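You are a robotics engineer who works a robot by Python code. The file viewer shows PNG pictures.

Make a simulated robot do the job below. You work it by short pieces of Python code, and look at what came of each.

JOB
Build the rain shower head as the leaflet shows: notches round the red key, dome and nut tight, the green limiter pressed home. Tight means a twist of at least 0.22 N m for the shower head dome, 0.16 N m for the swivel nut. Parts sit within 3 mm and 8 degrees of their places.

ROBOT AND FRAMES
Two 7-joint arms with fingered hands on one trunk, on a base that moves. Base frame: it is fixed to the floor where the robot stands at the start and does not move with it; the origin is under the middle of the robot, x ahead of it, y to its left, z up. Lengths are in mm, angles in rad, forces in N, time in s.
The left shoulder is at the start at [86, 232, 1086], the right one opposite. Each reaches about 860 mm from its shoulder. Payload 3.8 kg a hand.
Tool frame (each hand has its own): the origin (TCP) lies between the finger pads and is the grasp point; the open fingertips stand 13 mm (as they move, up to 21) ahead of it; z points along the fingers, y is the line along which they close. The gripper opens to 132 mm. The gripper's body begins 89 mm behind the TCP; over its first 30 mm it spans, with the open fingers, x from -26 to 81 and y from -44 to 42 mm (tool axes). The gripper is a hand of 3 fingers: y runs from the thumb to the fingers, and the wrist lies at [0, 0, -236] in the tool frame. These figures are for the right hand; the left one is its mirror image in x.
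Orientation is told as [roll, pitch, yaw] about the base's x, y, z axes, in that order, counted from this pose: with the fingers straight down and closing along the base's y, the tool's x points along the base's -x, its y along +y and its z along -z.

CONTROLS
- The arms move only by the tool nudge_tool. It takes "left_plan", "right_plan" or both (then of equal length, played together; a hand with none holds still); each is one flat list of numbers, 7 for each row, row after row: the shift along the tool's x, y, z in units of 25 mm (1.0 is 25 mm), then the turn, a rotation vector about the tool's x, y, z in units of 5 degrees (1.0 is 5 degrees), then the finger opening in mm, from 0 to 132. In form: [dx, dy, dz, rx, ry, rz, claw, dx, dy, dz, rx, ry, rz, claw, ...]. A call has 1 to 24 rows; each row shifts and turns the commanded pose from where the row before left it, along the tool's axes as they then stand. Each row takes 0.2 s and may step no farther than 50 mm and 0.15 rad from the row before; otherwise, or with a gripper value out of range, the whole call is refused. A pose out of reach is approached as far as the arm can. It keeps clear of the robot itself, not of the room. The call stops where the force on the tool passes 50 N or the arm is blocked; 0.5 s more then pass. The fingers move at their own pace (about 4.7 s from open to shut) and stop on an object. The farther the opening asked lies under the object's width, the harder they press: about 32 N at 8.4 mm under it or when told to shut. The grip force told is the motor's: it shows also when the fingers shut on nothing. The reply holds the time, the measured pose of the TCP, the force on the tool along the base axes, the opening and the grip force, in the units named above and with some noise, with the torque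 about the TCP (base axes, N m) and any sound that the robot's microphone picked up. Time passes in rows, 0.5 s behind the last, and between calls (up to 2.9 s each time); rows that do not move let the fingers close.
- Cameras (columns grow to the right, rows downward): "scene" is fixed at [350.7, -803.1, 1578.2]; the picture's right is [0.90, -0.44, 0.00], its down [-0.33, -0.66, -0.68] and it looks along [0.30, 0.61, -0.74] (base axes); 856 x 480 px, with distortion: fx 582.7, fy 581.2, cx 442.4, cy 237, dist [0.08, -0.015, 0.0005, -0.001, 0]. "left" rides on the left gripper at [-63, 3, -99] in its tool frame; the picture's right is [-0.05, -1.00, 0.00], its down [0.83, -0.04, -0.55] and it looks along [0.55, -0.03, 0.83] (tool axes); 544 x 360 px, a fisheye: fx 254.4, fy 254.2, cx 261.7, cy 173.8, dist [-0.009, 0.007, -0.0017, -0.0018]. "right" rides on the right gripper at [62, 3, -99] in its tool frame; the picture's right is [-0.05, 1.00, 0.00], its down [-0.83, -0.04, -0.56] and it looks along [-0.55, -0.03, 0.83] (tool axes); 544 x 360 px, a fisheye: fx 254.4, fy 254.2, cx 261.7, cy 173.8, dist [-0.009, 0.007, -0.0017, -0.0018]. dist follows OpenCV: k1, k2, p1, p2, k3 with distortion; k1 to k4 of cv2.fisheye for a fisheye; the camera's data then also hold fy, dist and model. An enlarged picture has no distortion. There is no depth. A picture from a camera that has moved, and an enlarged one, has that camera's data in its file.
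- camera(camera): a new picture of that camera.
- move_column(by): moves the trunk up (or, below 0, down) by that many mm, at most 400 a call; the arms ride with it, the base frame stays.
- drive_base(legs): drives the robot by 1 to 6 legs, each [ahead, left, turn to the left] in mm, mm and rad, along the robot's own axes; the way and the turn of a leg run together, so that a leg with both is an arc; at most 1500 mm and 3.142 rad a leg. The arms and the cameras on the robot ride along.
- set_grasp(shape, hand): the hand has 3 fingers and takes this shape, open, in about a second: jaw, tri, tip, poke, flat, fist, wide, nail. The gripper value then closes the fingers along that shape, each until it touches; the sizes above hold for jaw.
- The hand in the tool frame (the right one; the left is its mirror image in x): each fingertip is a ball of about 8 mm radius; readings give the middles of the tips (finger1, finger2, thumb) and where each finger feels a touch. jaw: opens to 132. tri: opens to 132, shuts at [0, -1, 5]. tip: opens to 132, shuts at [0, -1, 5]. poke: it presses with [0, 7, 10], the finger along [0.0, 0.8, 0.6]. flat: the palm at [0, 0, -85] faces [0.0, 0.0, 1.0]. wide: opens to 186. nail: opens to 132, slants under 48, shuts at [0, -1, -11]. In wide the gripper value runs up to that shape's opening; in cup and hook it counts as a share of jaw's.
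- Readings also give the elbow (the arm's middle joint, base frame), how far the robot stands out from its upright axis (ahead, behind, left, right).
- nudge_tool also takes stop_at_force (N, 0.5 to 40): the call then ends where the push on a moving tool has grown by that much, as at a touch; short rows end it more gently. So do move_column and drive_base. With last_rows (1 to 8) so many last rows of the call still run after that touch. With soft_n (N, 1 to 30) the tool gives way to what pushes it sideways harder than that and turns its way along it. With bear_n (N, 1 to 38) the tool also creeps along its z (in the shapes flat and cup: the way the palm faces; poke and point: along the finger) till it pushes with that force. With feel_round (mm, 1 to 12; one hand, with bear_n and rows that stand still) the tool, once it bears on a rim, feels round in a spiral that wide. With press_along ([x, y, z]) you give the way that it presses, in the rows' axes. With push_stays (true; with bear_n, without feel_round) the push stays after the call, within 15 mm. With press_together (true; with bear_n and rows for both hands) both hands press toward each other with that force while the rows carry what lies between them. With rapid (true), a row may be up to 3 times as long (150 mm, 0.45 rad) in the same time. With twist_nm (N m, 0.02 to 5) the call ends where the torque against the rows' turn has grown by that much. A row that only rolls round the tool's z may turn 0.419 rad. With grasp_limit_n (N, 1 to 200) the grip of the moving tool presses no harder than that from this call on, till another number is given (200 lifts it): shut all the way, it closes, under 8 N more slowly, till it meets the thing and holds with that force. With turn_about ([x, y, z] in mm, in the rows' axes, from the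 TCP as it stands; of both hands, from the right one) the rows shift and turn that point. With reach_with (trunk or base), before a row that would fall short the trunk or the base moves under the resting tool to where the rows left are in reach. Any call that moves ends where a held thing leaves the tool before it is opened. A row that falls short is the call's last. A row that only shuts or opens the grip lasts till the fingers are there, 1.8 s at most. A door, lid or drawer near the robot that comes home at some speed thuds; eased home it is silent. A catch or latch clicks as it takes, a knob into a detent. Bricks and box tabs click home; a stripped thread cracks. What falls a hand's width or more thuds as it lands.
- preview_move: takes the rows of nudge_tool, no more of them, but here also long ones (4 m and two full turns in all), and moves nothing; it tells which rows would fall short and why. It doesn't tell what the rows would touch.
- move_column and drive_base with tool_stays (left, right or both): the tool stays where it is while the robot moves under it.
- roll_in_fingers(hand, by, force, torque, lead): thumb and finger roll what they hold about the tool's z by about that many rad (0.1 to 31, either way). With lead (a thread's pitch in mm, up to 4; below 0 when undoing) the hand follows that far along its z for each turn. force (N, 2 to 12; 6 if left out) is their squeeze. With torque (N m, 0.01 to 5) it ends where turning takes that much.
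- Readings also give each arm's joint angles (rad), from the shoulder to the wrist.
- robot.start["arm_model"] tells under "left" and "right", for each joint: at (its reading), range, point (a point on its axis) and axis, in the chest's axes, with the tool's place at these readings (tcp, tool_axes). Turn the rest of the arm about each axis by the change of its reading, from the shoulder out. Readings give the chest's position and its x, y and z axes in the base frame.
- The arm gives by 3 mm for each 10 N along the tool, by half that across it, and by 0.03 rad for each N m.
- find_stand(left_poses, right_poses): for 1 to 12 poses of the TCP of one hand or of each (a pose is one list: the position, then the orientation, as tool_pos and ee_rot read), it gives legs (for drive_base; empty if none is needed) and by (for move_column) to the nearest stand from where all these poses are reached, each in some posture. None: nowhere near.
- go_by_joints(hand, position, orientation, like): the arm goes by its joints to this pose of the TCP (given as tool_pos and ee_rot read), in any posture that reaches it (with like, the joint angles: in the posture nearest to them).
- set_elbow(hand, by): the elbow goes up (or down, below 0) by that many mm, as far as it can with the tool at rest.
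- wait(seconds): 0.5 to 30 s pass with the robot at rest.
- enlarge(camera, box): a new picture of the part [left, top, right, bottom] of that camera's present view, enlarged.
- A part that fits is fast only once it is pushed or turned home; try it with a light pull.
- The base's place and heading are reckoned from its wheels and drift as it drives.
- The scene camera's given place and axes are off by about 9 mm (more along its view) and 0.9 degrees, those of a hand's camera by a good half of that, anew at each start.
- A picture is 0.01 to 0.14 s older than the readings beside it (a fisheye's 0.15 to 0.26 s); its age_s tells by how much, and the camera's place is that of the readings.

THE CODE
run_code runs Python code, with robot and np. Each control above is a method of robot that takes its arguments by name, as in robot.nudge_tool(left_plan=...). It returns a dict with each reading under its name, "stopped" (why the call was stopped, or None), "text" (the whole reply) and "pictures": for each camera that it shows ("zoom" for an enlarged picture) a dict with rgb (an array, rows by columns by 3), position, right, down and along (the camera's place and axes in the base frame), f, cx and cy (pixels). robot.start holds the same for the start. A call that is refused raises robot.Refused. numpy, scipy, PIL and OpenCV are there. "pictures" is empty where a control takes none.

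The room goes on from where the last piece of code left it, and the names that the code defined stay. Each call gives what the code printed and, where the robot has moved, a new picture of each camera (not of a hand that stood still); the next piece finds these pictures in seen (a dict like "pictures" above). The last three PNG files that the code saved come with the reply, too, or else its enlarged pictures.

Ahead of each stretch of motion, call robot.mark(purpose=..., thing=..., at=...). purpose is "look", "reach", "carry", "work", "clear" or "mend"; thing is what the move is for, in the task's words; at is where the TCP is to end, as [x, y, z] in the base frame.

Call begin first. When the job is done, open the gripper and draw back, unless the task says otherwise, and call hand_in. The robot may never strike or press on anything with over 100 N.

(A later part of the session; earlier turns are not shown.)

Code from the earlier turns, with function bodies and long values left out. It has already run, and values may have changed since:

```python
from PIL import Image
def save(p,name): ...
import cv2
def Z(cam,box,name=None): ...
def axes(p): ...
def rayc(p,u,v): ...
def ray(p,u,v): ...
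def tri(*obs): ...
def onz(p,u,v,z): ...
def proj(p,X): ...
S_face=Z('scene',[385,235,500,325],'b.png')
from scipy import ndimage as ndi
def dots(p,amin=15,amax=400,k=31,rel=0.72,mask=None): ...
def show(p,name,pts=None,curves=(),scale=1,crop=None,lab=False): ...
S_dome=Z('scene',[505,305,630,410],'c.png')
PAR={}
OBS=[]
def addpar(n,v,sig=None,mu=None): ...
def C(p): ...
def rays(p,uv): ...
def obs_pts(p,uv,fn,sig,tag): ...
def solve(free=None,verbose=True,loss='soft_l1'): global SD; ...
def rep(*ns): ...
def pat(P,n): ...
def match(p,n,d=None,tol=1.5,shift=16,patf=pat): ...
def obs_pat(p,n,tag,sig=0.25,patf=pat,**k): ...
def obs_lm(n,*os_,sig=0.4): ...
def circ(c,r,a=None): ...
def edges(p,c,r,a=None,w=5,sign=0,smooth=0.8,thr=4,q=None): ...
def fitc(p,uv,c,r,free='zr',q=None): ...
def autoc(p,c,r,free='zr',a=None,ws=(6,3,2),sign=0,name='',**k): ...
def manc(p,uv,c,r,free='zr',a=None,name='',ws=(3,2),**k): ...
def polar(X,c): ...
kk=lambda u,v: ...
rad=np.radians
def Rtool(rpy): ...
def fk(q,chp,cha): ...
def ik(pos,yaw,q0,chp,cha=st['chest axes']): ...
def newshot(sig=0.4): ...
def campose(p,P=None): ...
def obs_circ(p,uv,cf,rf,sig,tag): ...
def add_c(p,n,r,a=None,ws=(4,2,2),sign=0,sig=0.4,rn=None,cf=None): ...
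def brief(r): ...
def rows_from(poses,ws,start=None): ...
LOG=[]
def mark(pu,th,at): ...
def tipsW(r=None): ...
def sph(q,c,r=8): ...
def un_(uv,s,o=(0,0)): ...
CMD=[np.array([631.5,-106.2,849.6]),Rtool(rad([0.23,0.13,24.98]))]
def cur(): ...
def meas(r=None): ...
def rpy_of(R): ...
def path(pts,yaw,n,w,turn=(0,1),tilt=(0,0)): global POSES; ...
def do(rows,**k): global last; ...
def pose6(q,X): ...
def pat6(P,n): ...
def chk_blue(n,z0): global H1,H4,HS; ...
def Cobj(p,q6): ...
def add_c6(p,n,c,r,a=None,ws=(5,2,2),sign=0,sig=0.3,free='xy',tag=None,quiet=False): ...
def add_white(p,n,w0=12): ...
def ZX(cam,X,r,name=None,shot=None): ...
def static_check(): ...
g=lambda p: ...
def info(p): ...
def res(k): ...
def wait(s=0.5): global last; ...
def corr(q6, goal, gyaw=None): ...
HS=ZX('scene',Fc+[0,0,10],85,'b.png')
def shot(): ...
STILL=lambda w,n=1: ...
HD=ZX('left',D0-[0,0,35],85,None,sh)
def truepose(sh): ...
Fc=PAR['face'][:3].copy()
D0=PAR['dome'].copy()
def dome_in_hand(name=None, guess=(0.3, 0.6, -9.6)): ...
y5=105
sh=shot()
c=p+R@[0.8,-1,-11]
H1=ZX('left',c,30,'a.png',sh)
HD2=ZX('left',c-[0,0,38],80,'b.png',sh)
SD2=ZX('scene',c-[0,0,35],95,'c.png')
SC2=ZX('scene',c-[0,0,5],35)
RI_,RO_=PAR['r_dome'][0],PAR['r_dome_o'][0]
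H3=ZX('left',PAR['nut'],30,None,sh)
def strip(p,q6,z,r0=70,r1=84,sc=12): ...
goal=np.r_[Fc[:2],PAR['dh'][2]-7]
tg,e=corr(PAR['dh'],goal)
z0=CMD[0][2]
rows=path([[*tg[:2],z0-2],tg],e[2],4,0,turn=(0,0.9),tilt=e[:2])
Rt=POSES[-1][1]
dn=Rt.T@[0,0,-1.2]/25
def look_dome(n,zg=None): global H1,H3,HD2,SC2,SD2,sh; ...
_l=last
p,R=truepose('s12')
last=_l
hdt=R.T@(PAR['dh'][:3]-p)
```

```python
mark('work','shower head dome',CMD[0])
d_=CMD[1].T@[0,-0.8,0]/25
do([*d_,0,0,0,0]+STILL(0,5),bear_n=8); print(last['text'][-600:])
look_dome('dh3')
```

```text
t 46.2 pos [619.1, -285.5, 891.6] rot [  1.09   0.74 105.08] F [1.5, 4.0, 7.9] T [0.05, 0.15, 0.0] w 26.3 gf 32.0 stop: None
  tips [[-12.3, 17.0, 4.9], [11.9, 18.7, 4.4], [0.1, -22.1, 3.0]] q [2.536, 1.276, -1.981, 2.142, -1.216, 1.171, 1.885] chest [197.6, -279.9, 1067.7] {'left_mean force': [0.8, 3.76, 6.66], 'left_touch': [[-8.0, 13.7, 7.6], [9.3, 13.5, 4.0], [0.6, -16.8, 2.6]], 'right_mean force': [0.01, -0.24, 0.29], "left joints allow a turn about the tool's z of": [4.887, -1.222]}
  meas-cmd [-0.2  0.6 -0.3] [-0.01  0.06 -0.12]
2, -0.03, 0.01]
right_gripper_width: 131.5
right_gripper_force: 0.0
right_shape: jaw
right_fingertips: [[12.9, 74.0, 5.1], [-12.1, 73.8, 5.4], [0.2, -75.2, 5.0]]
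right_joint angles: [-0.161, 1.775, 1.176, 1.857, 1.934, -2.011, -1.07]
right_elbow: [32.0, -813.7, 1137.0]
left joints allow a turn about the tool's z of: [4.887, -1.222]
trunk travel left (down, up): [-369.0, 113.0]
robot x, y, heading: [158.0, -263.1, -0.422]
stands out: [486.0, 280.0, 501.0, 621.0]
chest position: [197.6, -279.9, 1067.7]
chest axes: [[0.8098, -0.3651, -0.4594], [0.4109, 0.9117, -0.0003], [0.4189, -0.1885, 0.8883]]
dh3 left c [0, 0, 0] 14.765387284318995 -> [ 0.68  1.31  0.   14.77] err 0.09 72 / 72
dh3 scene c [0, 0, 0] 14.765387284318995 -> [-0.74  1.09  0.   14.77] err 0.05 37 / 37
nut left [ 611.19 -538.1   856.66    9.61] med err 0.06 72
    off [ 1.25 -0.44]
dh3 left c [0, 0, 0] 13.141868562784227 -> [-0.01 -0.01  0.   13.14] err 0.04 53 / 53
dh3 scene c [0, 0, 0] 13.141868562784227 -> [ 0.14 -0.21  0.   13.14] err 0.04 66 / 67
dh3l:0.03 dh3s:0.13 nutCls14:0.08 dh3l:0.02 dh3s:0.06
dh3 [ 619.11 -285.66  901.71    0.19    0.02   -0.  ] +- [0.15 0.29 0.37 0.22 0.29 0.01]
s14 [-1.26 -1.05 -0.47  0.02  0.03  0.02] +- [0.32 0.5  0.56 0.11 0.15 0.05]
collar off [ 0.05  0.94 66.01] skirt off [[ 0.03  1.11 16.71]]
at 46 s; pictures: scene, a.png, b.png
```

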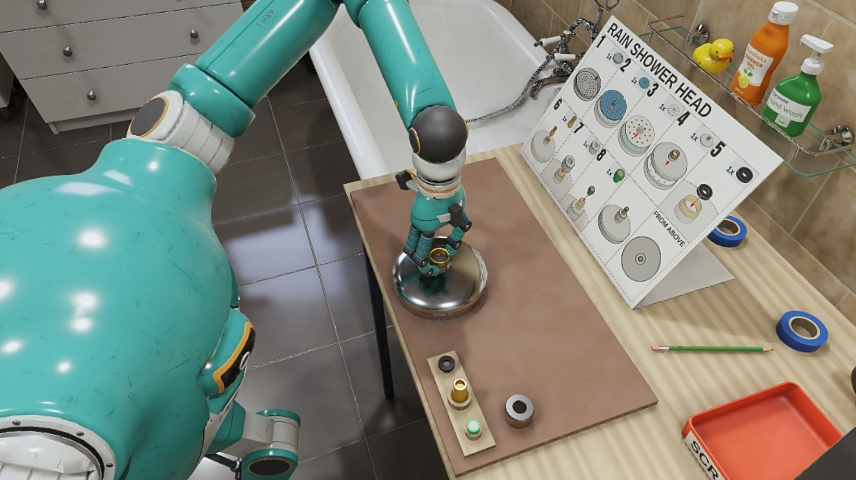

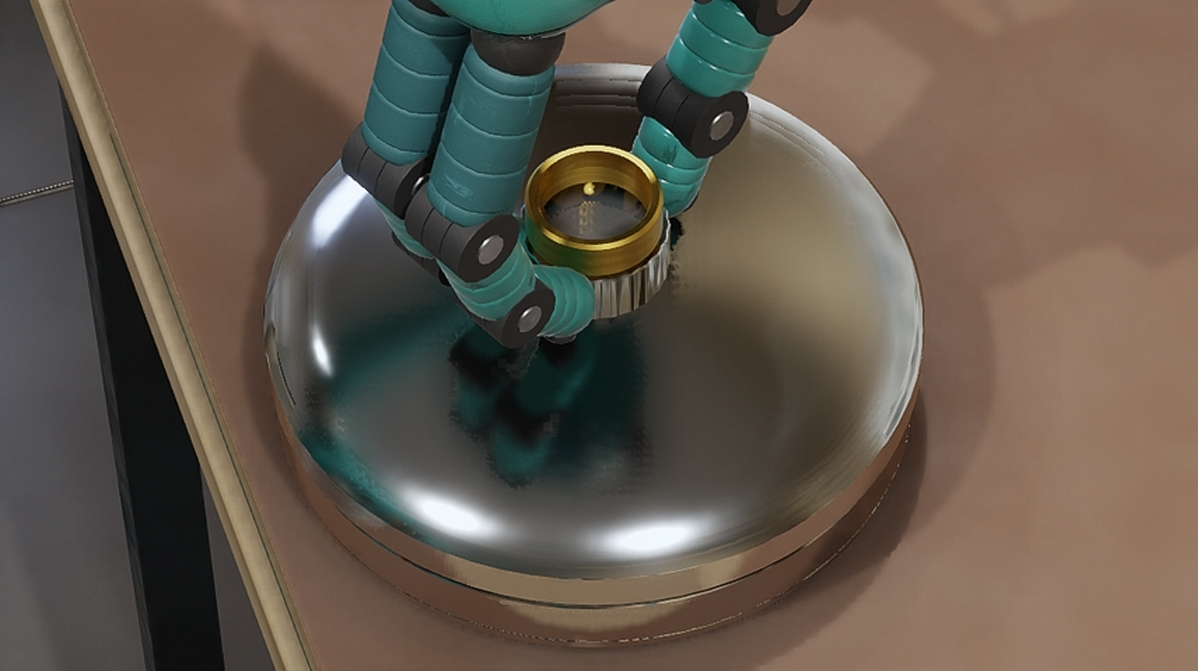

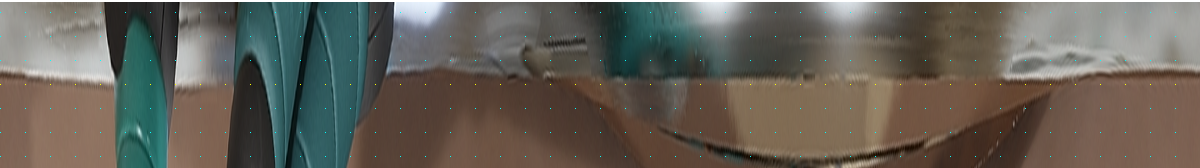

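```python
p,R=truepose(sh); hdt=R.T@(PAR['dh3'][:3]-p); print(hdt)
ax=Rtool(rad([1.15,0.77,105.05])).T@[0,0,-1]
def turn_rows(n,step,ax,w=0): return [0,0,0,*(np.array(ax)*np.degrees(step)/5),w]*n
def ring_pos():
    S=ZX('scene',Fc+[0,0,5],95); y,uv=autoc(S,np.r_[Fc[:2],Fc[2]-1.5],RB,'xy',a=np.arange(175,315,3),ws=(4,2),name='ring foot'); print('  off',y[:2]-Fc[:2]); return y
y,_=manc(S_face,[(410,456),(215,380),(620,362)],np.r_[Fc[:2],Fc[2]-1.5],75,'r',a=np.arange(175,315,3),ws=(4,2)); RB=y[3]; ring_pos()
mark('work','shower head dome',CMD[0]-[0,0,2])
rows=turn_rows(24,0.147,ax); rows[:3]=CMD[1].T@[0.1,0.6,0]/25
do(rows,bear_n=5,twist_nm=0.17,turn_about=[float(x) for x in hdt])
print([l for l in last['text'].split('\n') if not l.startswith(('left_','right_'))])
ring_pos(); SD2=ZX('scene',Fc+[0,0,22],95,'a.png')
```

```text
[ -0.34  -1.27 -10.65]
 [ 619.06 -286.6   834.21   74.47] med err 0.18 37
ring foot [ 619.62 -285.65  834.21   74.47] med err 0.12 43
  off [0.56 0.95]
t 51.5 pos [621.1, -284.3, 891.8] rot [  1.38   0.63 -97.23] F [-1.7, 0.4, 3.1] T [-0.05, -0.08, 0.06] w 25.5 gf 32.0 stop: None
  tips [[-11.9, 17.0, 6.4], [11.9, 18.7, 4.4], [0.1, -22.1, 3.0]] q [2.182, 1.3, -1.527, 2.159, -1.361, 1.421, -1.539] chest [197.5, -280.3, 1067.7] {'left_touch': [[-8.6, 13.6, 7.4], [9.2, 14.2, 4.6], [0.9, -16.6, 2.8]], "left joints allow a turn about the tool's z of": [1.396, -4.538]}
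  meas-cmd [1.9 0.6 0.2] [-0.21 -0.15 -0.18]
['t: 51.5', "left joints allow a turn about the tool's z of: [1.396, -4.538]", 'trunk travel left (down, up): [-369.0, 113.0]', 'robot x, y, heading: [158.0, -263.1, -0.422]', 'stands out: [489.0, 280.0, 514.0, 622.0]', 'chest position: [197.5, -280.3, 1067.7]', 'chest axes: [[0.8098, -0.3649, -0.4594], [0.4109, 0.9117, 0.0001], [0.4188, -0.1889, 0.8882]]']
ring foot [ 618.61 -286.47  834.21   74.47] med err 0.18 6
  off [-0.45  0.13]
at 52 s; pictures: scene, left, a.png
```

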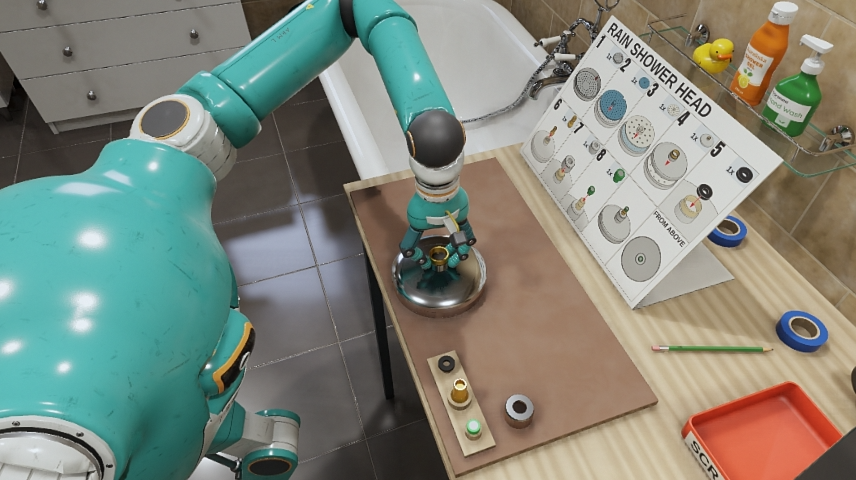

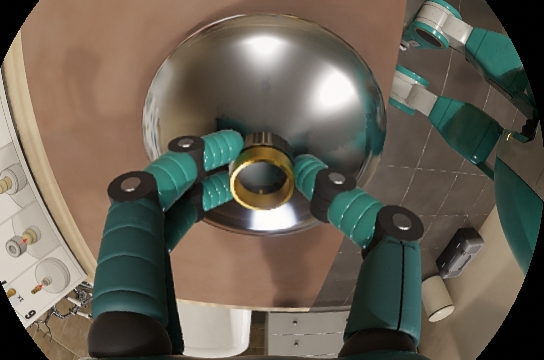

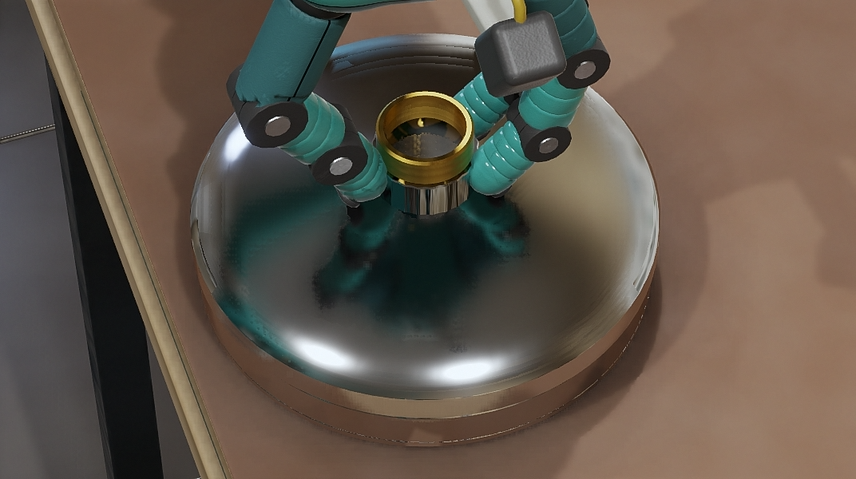

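```python
SC3=ZX('scene',PAR['dh3'][:3]-[0,0,5],35)
for p in (SC2,SC3):
    y,_=autoc(p,PAR['dh3'][:3],RO_,'xy',a=np.arange(-10,140,4),sign=-1,ws=(12,3,2),name='collar')
SD3=ZX('scene',Fc+[0,0,15],90)
Image.fromarray(np.vstack([strip(S_face,[*Fc,0,0,0],0,56,82,10),strip(HS,[*Fc,0,0,0],0,56,82,10),strip(SD3,[*Fc,0,0,0],0,56,82,10)])[:,450:]).resize((1125,1170)).save('a.png')
SD4=ZX('scene',Fc+[-34,-67,12],25,'b.png')
Image.fromarray(strip(SD3,[*y[:3],0,0,0],-40)).save('c.png')
```

```text
collar [ 619.04 -285.56  901.71   14.77] med err 0.05 37
collar [ 620.03 -282.38  901.71   14.77] med err 0.07 38
at 52 s; pictures: a.png, b.png, c.png
```

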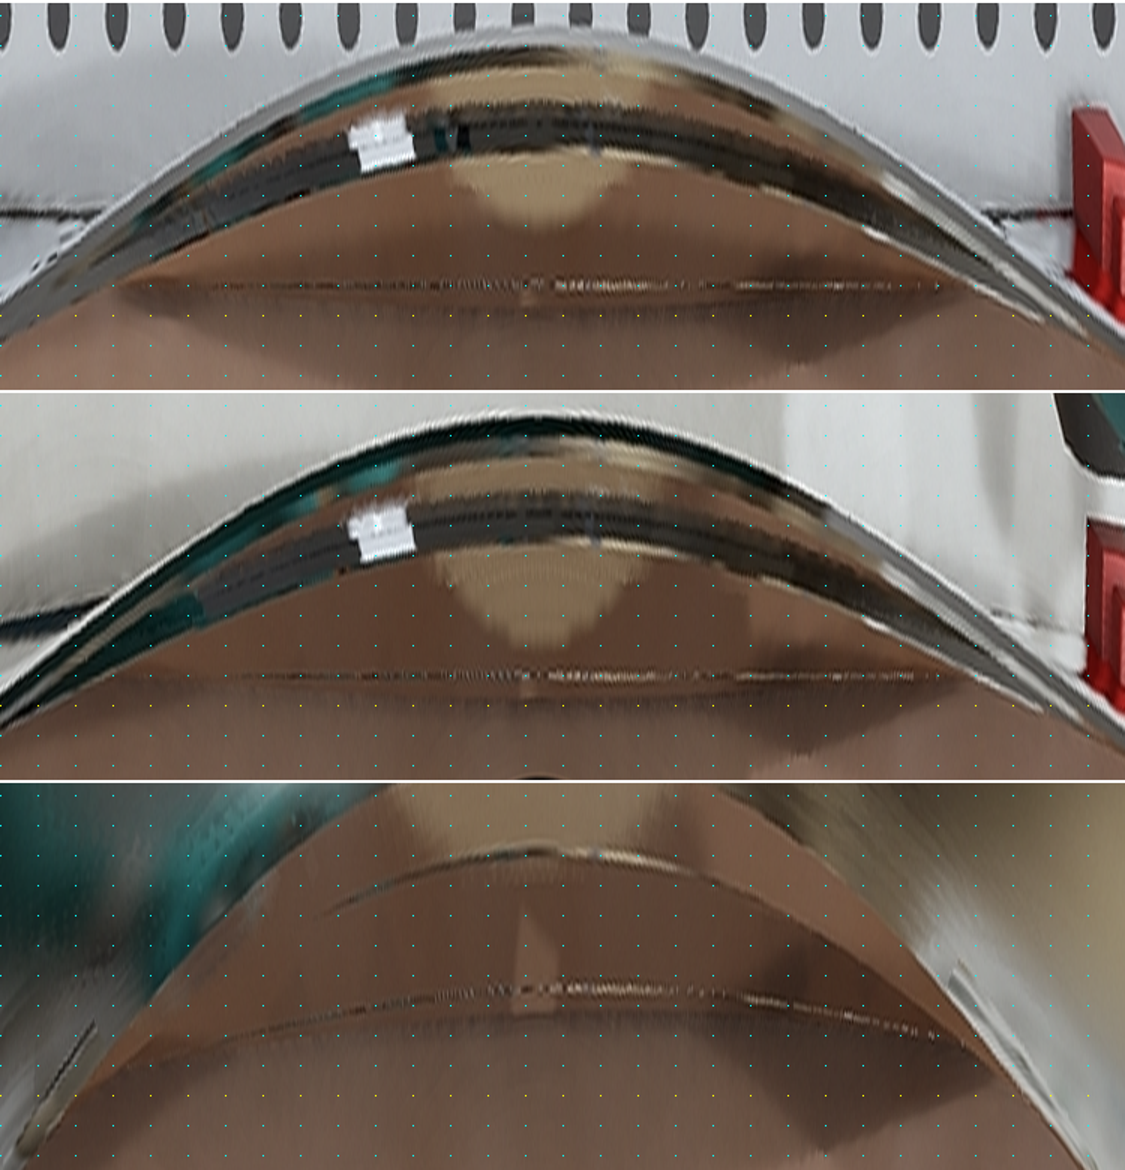

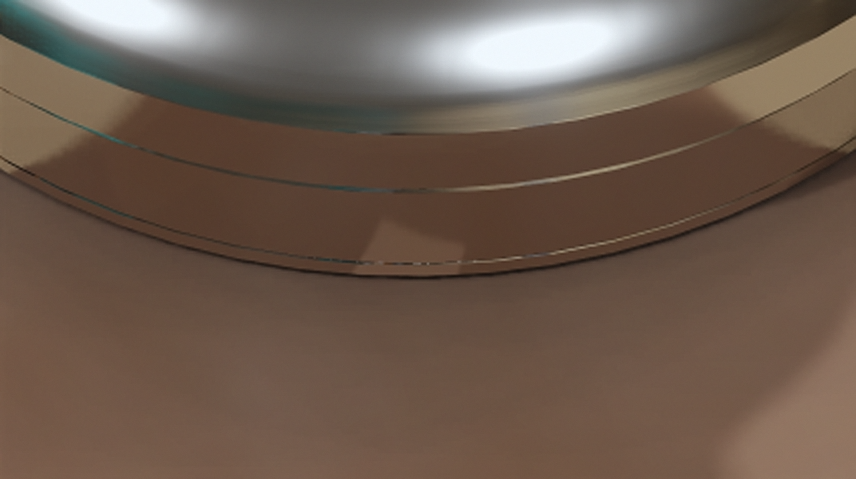

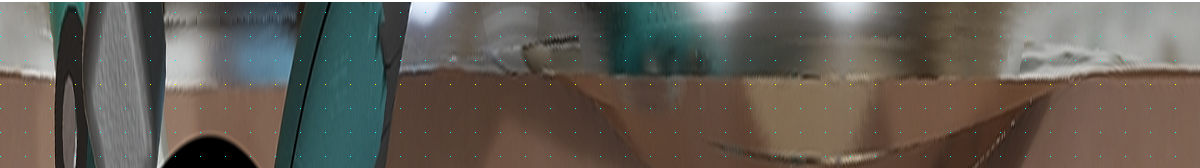

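```python
def ridge_img(p):
    im=p['rgb'].astype(float); a=ndi.gaussian_filter(im,(0.6,0.6,0)); b=ndi.median_filter(im,(7,1,1))
    return ndi.gaussian_filter(np.minimum(np.linalg.norm(a-b,axis=2),25),0.7)
def ring_gap(p,c0,rng=7,zr=(4,21),a=np.arange(195,295,1.0)):
    q=C(p); E=ridge_img(p)
    sc=lambda c,r:ndi.map_coordinates(E,proj(q,circ(c,r,a))[:,::-1].T,order=1).mean()
    best=np.array(c0[:2],float)
    for st_,n in ((rng/14,14),(0.08,7)):
        g_=[(sc([best[0]+i*st_,best[1]+j*st_,Fc[2]],75.0),best[0]+i*st_,best[1]+j*st_) for i in range(-n,n+1) for j in range(-n,n+1)]
        s,*best=max(g_); best=np.array(best)
    zs=np.arange(*zr,0.05); v=[ndi.map_coordinates(E,proj(q,circ([*best,Fc[2]+z],76.4,np.arange(220,270,1.)))[:,::-1].T,order=1).mean() for z in zs]
    print('ring',best,'off',best-Fc[:2],'score %.1f'%s,'skirt line z %.2f (%.1f)'%(zs[np.argmax(v)],max(v))); return best,zs[np.argmax(v)]
ring_gap(S_face,Fc); ring_gap(HS,Fc)
RC,gz=ring_gap(SD3,Fc)
import glob,os
fs=sorted(glob.glob('*zoom*'),key=os.path.getmtime); print(fs[-16:])
y,_=autoc(SC3,[*RC,901],RO_,'z',a=np.arange(20,110,4),sign=-1,ws=(12,3,2),name='collar')
y,_=autoc(SC3,y[:3],RO_,'xy',a=np.arange(-10,140,4),sign=-1,ws=(6,3,2),name='collar')
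```

```text
ring [ 619.06 -286.6 ] off [0. 0.] score 12.6 skirt line z 15.00 (14.1)
ring [ 619.14 -286.68] off [ 0.08 -0.08] score 12.8 skirt line z 15.00 (13.1)
ring [ 620.72 -281.68] off [1.66 4.92] score 11.6 skirt line z 14.80 (14.3)
[]
collar [ 620.72 -281.68  900.57   14.77] med err 0.04 23
collar [ 620.5  -281.46  900.57   14.77] med err 0.08 38
at 52 s; pictures: none, as the robot has not moved
```

```python
ax=meas()[1].T@[0,0,-1]; print(ax)
mark('work','shower head dome',CMD[0]-[0,0,1])
do(turn_rows(18,0.07,ax)+STILL(0,2),bear_n=12,twist_nm=0.2,turn_about=[0.5,-0.3,-10.6])
print([l for l in last['text'].split('\n') if not l.startswith(('left_','right_','chest','stands','robot','trunk'))])
def look_scene(z=900.5):
    global RC,SD3,SC3,CZ
    SD3=ZX('scene',np.r_[RC,Fc[2]+15],90,'a.png'); RC,gz=ring_gap(SD3,RC); SC3=ZX('scene',np.r_[RC,z-5],35,'c.png')
    y,_=autoc(SC3,[*RC,z],RO_,'z',a=np.arange(20,110,4),sign=-1,ws=(12,3,2),name='collar'); CZ=y[2]
    y,_=autoc(SC3,y[:3],RO_,'xy',a=np.arange(-10,140,4),sign=-1,ws=(6,3,2),name='collar')
    SD4=ZX('scene',np.r_[RC,Fc[2]]+[-34,-67,12],25,'b.png')
look_scene()
```

```text
[-0.01 -0.02  1.  ]
t 55.7 pos [619.7, -282.4, 890.3] rot [   1.49    0.69 -169.54] F [-1.1, 3.8, 10.2] T [-0.06, 0.08, 0.07] w 26.2 gf 31.4 stop: None
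  tips [[-12.4, 17.1, 5.5], [12.0, 17.4, 3.8], [-0.2, -23.0, 2.8]] q [2.066, 1.316, -1.393, 2.168, -1.384, 1.456, -2.801] chest [197.5, -280.0, 1067.1] {'left_mean force': [-1.2, 4.0, 9.64], 'left_touch': [[-7.9, 13.8, 9.9], [9.5, 15.2, 4.7], [1.8, -17.0, 2.0]], 'right_mean force': [-0.72, 0.06, 0.34], "left joints allow a turn about the tool's z of": [0.175, -5.76]}
  meas-cmd [-1.4  1.9 -1.5] [-0.1  -0.08 -0.12]
['t: 55.7', "left joints allow a turn about the tool's z of: [0.175, -5.76]"]
ring [ 620.88 -281.92] off [1.82 4.68] score 11.8 skirt line z 14.65 (7.8)
collar [ 620.88 -281.92  900.12   14.77] med err 0.08 11
collar [ 620.38 -281.73  900.12   14.77] med err 0.06 11
at 56 s; pictures: scene, left, a.png, c.png, b.png
```

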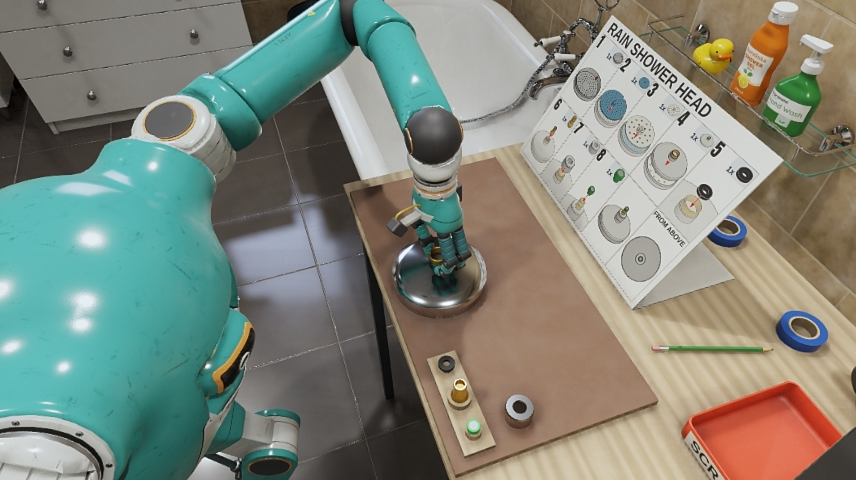

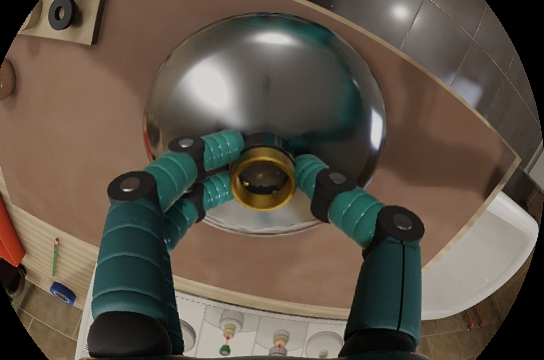

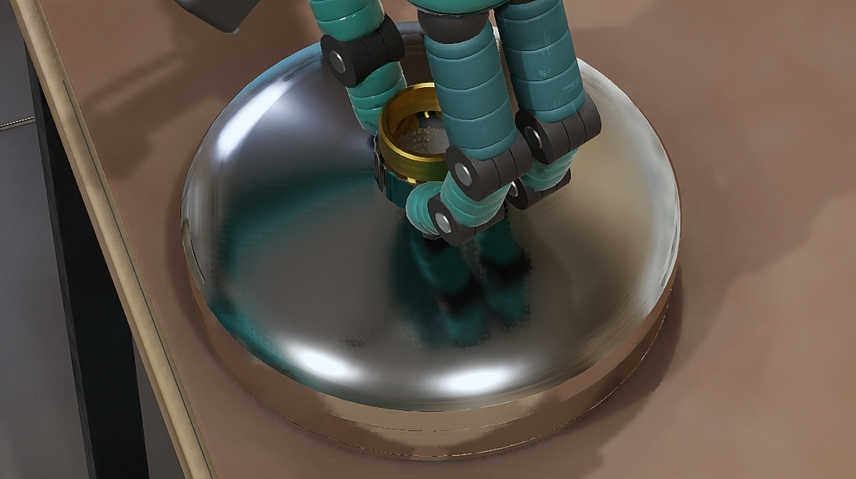

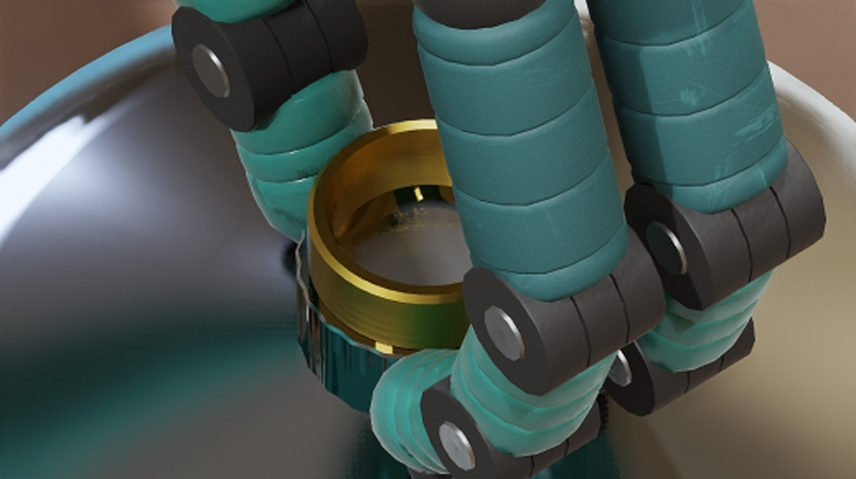

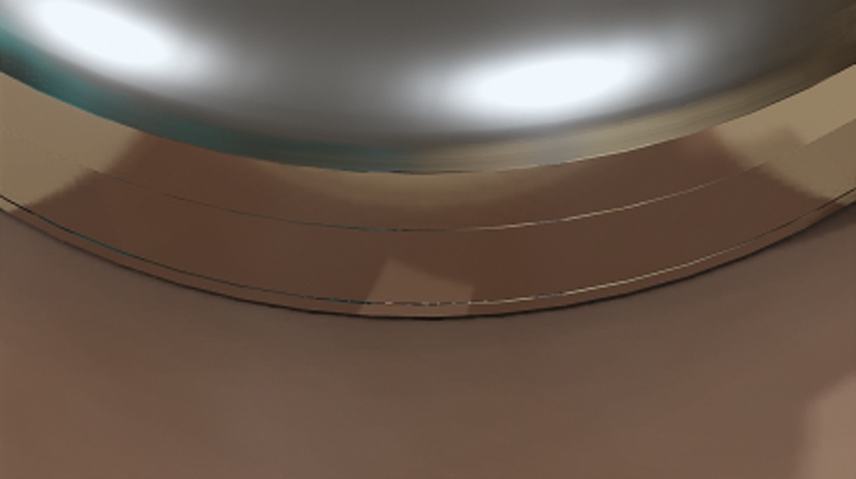

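```python
wait()
print([ (l['t'],l['left_tool_pos'],round(np.degrees(l['left_ee_rot'][2]))) for l in LOG[-5:]])
p,R=meas(); print('collar in tool by reading',R.T@(np.r_[RC,CZ]-p))
sh=shot(); H1=ZX('left',p+R@hdt,30,None,sh); H3=ZX('left',PAR['seal'],22,None,sh)
y,_=autoc(H1,p+R@hdt,RO_,'xy',ws=(6,3,2),name='collar by hand cam'); print(R.T@(y[:3]-p))
show(H1,'a.png',curves=[proj(C(H1),circ(y[:3],y[3],np.arange(0,360,10)))])
```

```text
t 56.2 pos [619.7, -282.5, 890.3] rot [   1.49    0.57 -169.54] F [-0.9, 3.1, 9.3] T [-0.07, 0.08, 0.04] w 26.2 gf 31.6 stop: None
  tips [[-12.4, 17.1, 5.5], [12.0, 17.4, 3.8], [-0.2, -23.0, 2.8]] q [2.066, 1.316, -1.393, 2.168, -1.382, 1.456, -2.801] chest [197.5, -280.0, 1067.1] {'left_mean force': [-1.5, 3.4, 9.4], 'left_touch': [[-8.0, 13.9, 9.0], [9.5, 14.1, 4.4], [1.1, -17.0, 2.3]], 'right_mean force': [-0.09, 0.32, -0.38]}
  meas-cmd [ 0.  -0.1  0. ] [-0.02  0.11  0.  ]
[(42.2, [617.6, -286.9, 904.1], 105), (44.9, [619.3, -285.3, 891.9], 105), (46.2, [619.1, -285.5, 891.6], 105), (51.5, [621.1, -284.3, 891.8], -97), (55.7, [619.7, -282.4, 890.3], -170)]
collar in tool by reading [ 1.37 -0.1  -9.81]
collar by hand cam [ 619.25 -280.49  900.91   14.77] med err 0.14 50
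[  0.03  -1.78 -10.66]
at 56 s; pictures: scene, a.png
```

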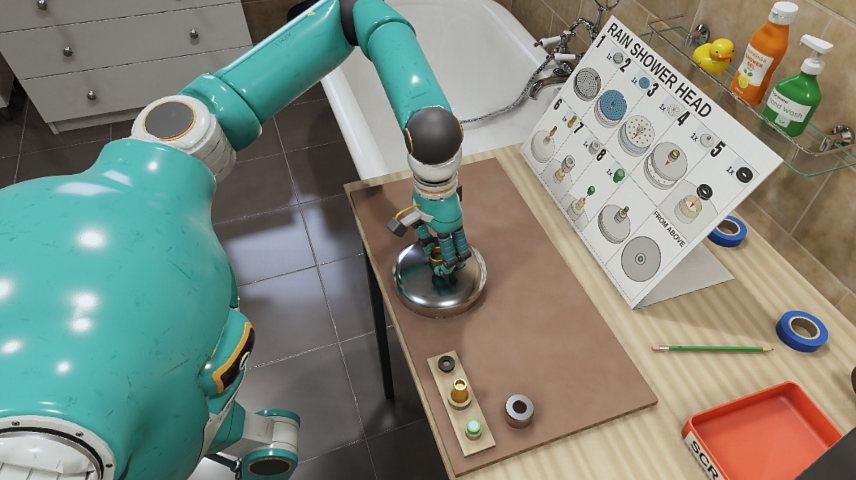

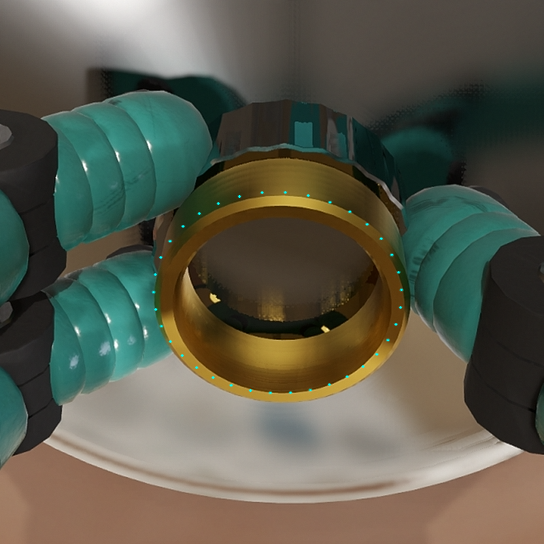

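```python
CMD[0][2]-=2.8; CMD[0][:2]-=np.array([-1.5,3.4])*0.15
p0,R0_=cur(); yy=rpy_of(R0_)[2]
pA=np.r_[RC+[0,0.5],893.0]
mark('reach','shower head dome',pA-[0,0,2.8])
rows=rows_from([(p0+[0,0,2.6],R0_),(p0+[0,0,2.6],R0_),(pA,Rtool([0,0,yy+0.1]))],[40,40,44])
st_=[0.25,0.38]+[0.415]*9+[0.35,0.2]
for s in st_: rows+=[0,0,0,0,0,-np.degrees(s)/5,44]
rows+=[0,0,1.8/25,0,0,-0.8,44]+[0,0,1.0/25,0,0,0,40]+STILL(40)
do(rows)
def collar_tool(guess=(0,-1.3,-10),name='a.png'):
    global H1
    p,R=meas(); H1=ZX('left',p+R@np.array(guess),30)
    y,_=autoc(H1,p+R@np.array(guess),RO_,'xy',sign=-1,ws=(16,6,2),name='collar by hand cam')
    y,_=autoc(H1,y[:3],RO_,'xyz',sign=-1,ws=(3,2),name='collar by hand cam'); print('in tool',R.T@(y[:3]-p))
    show(H1,name,curves=[proj(C(H1),circ(y[:3],y[3],np.arange(0,360,10)))]); return R.T@(y[:3]-p)
ct=collar_tool()
```

```text
t 60.5 pos [621.9, -282.4, 889.0] rot [  0.34   0.11 122.04] F [1.0, 1.6, 3.0] T [-0.05, 0.06, 0.02] w 37.7 gf 0.0 stop: None
  tips [[-12.4, 25.0, 5.2], [12.1, 25.0, 5.0], [0.2, -27.6, 3.8]] q [2.316, 1.307, -1.714, 2.14, -1.299, 1.312, 2.227] chest [197.2, -281.1, 1068.7] {'left_touch': [[-6.6, 25.1, 13.8], [6.0, 25.2, 13.4], None], "left joints allow a turn about the tool's z of": [5.236, -0.698]}
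  meas-cmd [ 1.02 -0.98 -1.2 ] [-0.28  0.23  0.24]
collar by hand cam [ 623.2  -281.86  898.99   14.77] med err 0.11 66
collar by hand cam [ 622.7  -281.14  899.96   14.77] med err 0.03 66
in tool [ -0.62  -1.28 -10.97]
at 60 s; pictures: scene, left, a.png
```

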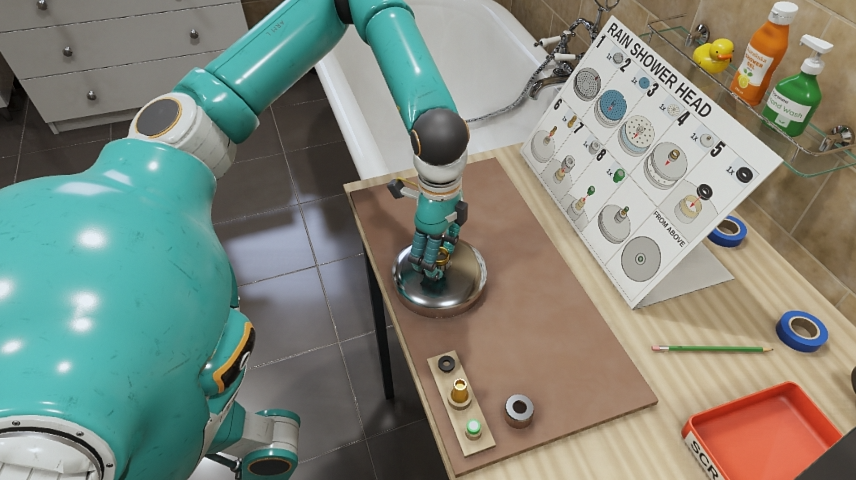

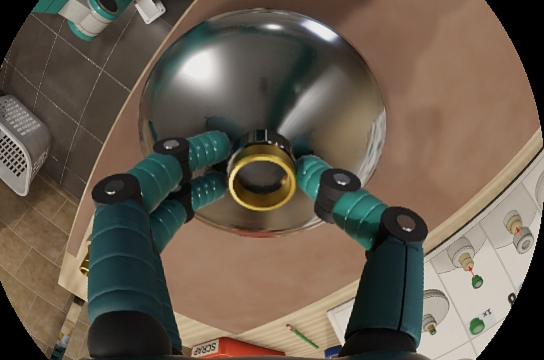

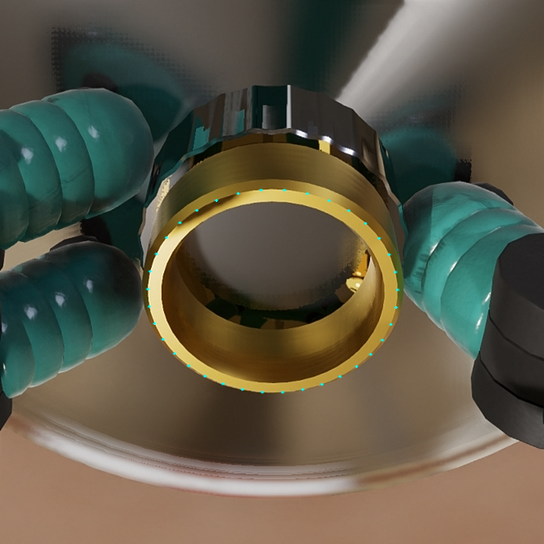

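```python
mark('reach','shower head dome',CMD[0]+[0,0,1.6])
do([-0.4/25,0,-1.6/25,0,0,0,34]+STILL(0,2))
mark('work','shower head dome',CMD[0]-[0,0,1])
ax=meas()[1].T@[0,0,-1]
do(STILL(0,1)+turn_rows(23,0.05,ax),bear_n=14,twist_nm=0.16,turn_about=[0.3,-0.6,-10.])
print([l for l in last['text'].split('\n') if not l.startswith(('left_','right_','chest','stands','robot','trunk'))])
look_scene(900)
```

```text
t 61.8 pos [621.6, -281.9, 889.5] rot [  0.4   -0.34 121.81] F [0.8, 0.2, -1.0] T [-0.13, 0.2, 0.06] w 29.5 gf 32.1 stop: None
  tips [[-11.6, 19.7, 3.7], [12.1, 18.8, 3.9], [0.2, -22.7, 3.0]] q [2.316, 1.306, -1.712, 2.138, -1.293, 1.319, 2.225] chest [197.4, -281.2, 1068.6] {'left_mean force': [1.05, 0.78, 0.09], 'left_touch': [[-8.2, 15.9, 6.2], [8.3, 16.1, 6.3], [1.9, -15.5, 2.8]], 'right_mean force': [0.01, -0.05, -0.18], "left joints allow a turn about the tool's z of": [5.236, -0.698]}
  meas-cmd [ 0.93 -0.82 -2.3 ] [0.08 0.52 0.01]
t 67.1 pos [621.0, -283.3, 888.3] rot [ 0.69 -0.11 56.26] F [0.7, -2.4, 12.5] T [0.12, 0.28, 0.05] w 29.9 gf 32.4 stop: None
  tips [[-11.6, 19.7, 3.7], [12.1, 18.8, 3.9], [0.2, -22.7, 3.0]] q [2.213, 1.302, -1.587, 2.133, -1.323, 1.388, 1.1] chest [198.3, -280.7, 1068.9] {'left_touch': [[-8.2, 16.7, 6.9], [7.6, 16.5, 8.4], [1.6, -16.6, 3.1]], "left joints allow a turn about the tool's z of": [4.014, -1.92]}
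  meas-cmd [ 0.33 -2.22 -3.5 ] [0.05 0.89 0.36]
['t: 67.1', "left joints allow a turn about the tool's z of: [4.014, -1.92]"]
ring [ 620.72 -282.5 ] off [1.66 4.1 ] score 12.1 skirt line z 14.15 (2.9)
collar [ 620.72 -282.5   900.02   14.77] med err 0.04 23
collar [ 620.79 -282.52  900.02   14.77] med err 0.06 32
at 67 s; pictures: scene, left, a.png, c.png, b.png
```

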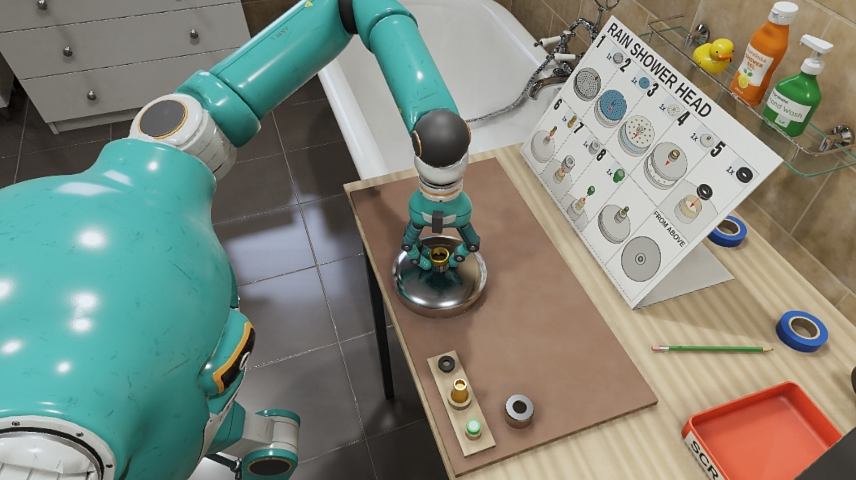

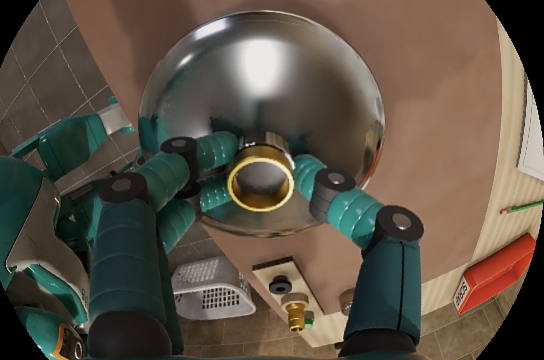

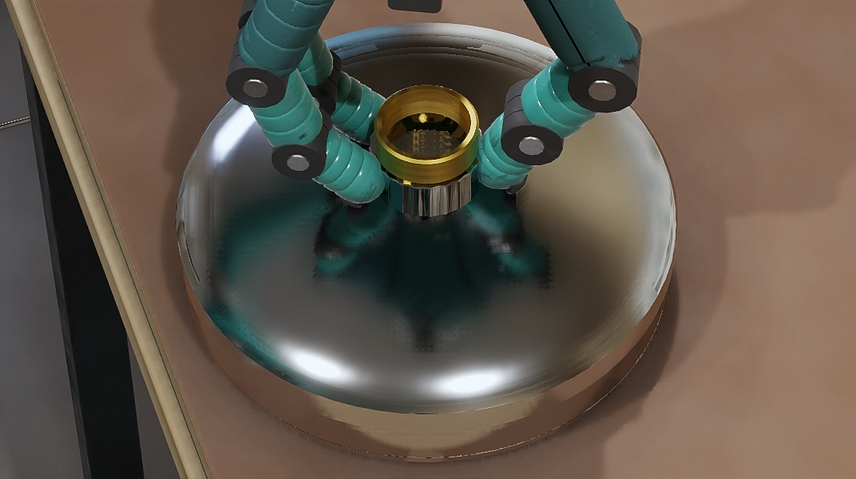

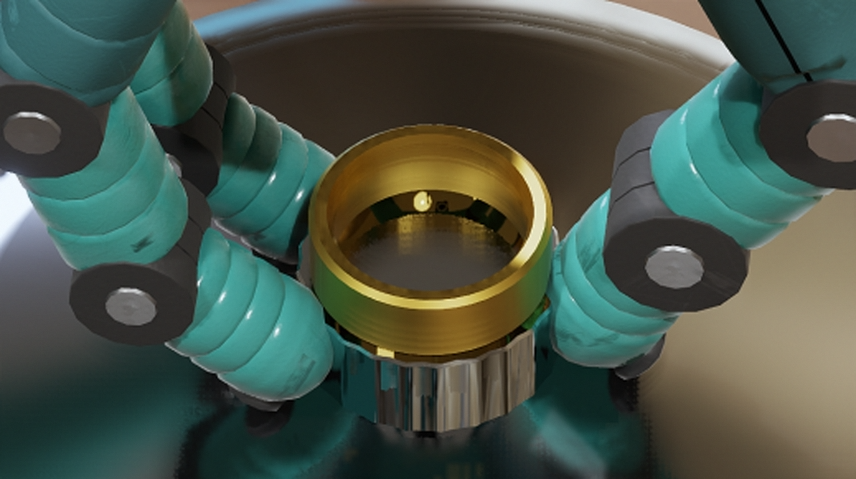

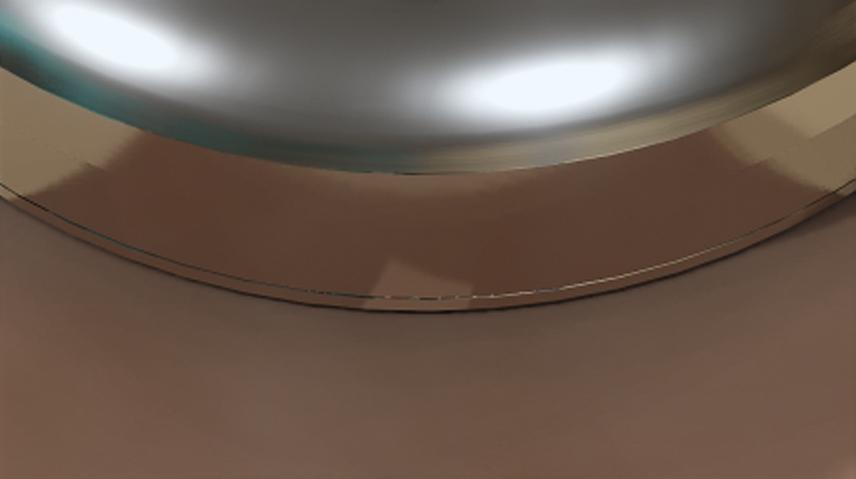

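```python
def extra(): print([l for l in last['text'].split('\n') if not l.startswith(('left_','right_','chest','stands','robot','trunk'))])
ax=meas()[1].T@[0,0,-1]
do(turn_rows(24,0.05,ax),bear_n=14,twist_nm=0.13,turn_about=[0.3,-0.6,-10.]); extra()
look_scene(900)
```

```text
t 72.3 pos [620.6, -283.4, 887.9] rot [  0.8   -0.52 -12.38] F [-4.0, -0.8, 15.0] T [0.38, 0.04, 0.05] w 29.9 gf 32.2 stop: None
  tips [[-11.6, 19.7, 3.7], [12.1, 18.8, 3.9], [0.2, -22.7, 3.0]] q [2.121, 1.295, -1.47, 2.145, -1.368, 1.447, -0.066] chest [196.9, -281.0, 1067.8] {'left_touch': [[-7.8, 15.7, 6.3], [8.1, 16.2, 9.0], [1.1, -16.0, 2.1]], "left joints allow a turn about the tool's z of": [2.967, -3.142]}
  meas-cmd [-0.4 -0.1 -0.4] [ 0.03 -0.42  0.12]
['t: 72.3', "left joints allow a turn about the tool's z of: [2.967, -3.142]"]
ring [ 620.82 -282.34] off [1.76 4.26] score 11.6 skirt line z 14.25 (2.8)
collar [ 620.82 -282.34  899.68   14.77] med err 0.04 6
collar [ 620.38 -282.31  899.68   14.77] med err 0.01 7
at 72 s; pictures: scene, left, a.png, c.png, b.png
```

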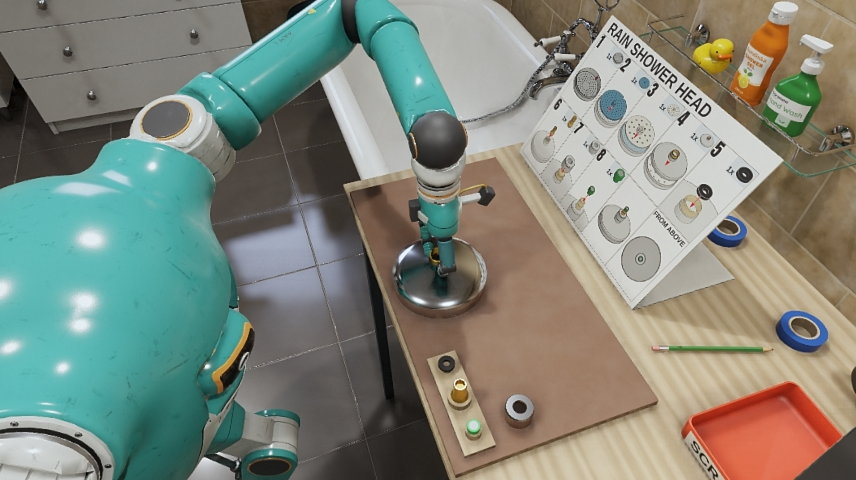

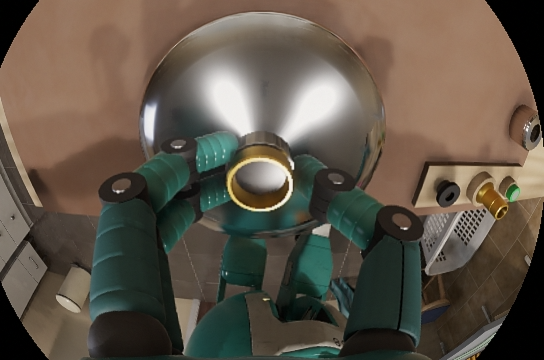

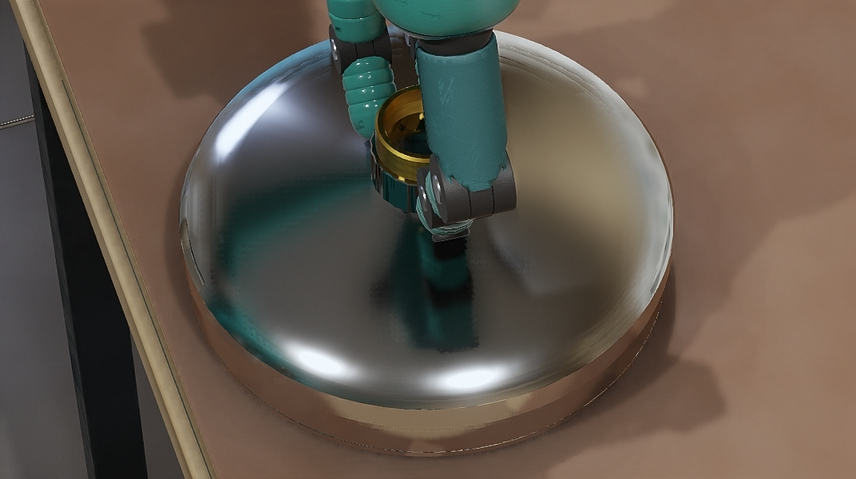

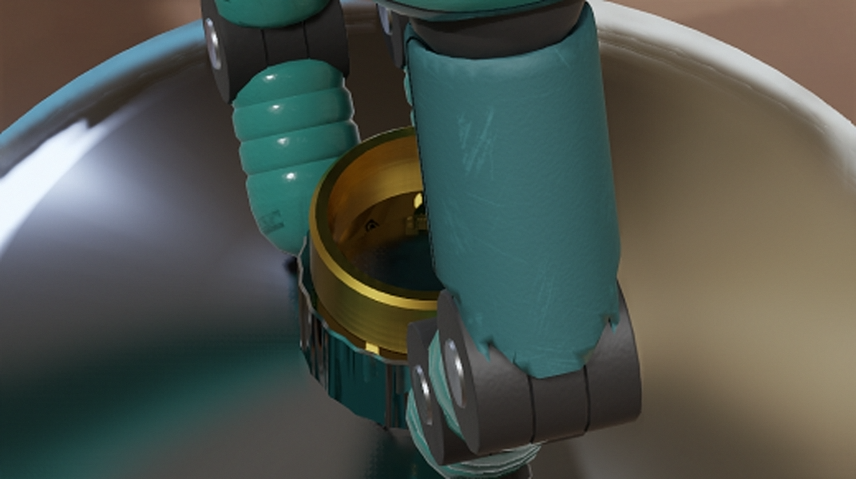

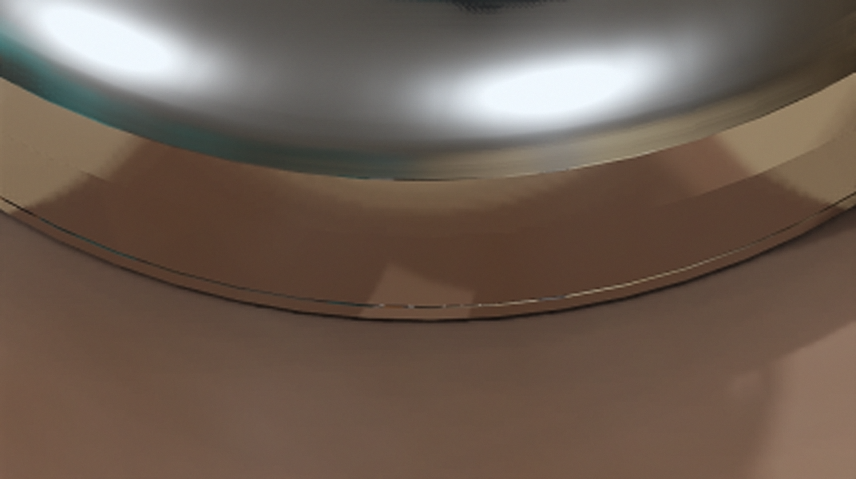

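```python
for i in range(2):
    ax=meas()[1].T@[0,0,-1]
    do(turn_rows(24,0.058,ax),bear_n=14,twist_nm=0.13,turn_about=[0.3,-0.6,-10.]); extra()
    if last['stopped'] or last['left_torque'][2]>0.12: break
look_scene(899.3)
```

```text
t 77.4 pos [620.7, -283.7, 887.2] rot [  1.26  -0.63 -91.79] F [-6.3, 3.0, 13.3] T [0.07, -0.03, 0.01] w 30.0 gf 31.8 stop: None
  tips [[-11.6, 19.7, 3.7], [12.1, 18.8, 3.9], [0.2, -22.7, 3.0]] q [2.018, 1.304, -1.342, 2.166, -1.407, 1.489, -1.436] chest [197.0, -281.0, 1067.7] {'left_touch': [[-8.5, 16.7, 5.2], [8.0, 15.2, 6.3], [1.3, -17.7, 5.2]], "left joints allow a turn about the tool's z of": [1.571, -4.363]}
  meas-cmd [ 0.1 -0.3 -0.7] [-0.13 -0.45  0.35]
['t: 77.4', "left joints allow a turn about the tool's z of: [1.571, -4.363]"]
t 80.5 pos [622.2, -282.8, 886.9] rot [   1.66   -0.57 -130.23] F [-1.1, 0.7, 1.3] T [-0.09, -0.2, 0.02] w 29.5 gf 31.9 stop: stopped in row 13 (left hand): the torque grew by the amount asked; the commanded pose is now the measured one
  tips [[-12.0, 20.4, 3.7], [11.7, 20.2, 3.9], [0.1, -20.8, 3.0]] q [1.965, 1.307, -1.276, 2.166, -1.412, 1.506, -2.114] chest [196.9, -280.9, 1068.2] {'left_touch': [[-7.6, 16.1, 4.5], [7.0, 16.6, 7.5], [1.2, -16.4, 2.4]], "left joints allow a turn about the tool's z of": [0.873, -5.061], 'stopped in row 13 (left hand)': 'the torque grew by the amount asked; the commanded pose is now the measured one'}
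  meas-cmd [ 1.5  0.9 -0.3] [-0.33 -0.25 41.31]
['t: 80.5', "left joints allow a turn about the tool's z of: [0.873, -5.061]", 'stopped in row 13 (left hand): the torque grew by the amount asked; the commanded pose is now the measured one']
ring [ 622.74 -283.34] off [3.68 3.26] score 12.3 skirt line z 13.15 (3.3)
collar [ 622.74 -283.34  898.88   14.77] med err 0.08 23
collar [ 622.64 -283.26  898.88   14.77] med err 0.08 38
at 81 s; pictures: scene, left, a.png, c.png, b.png
```

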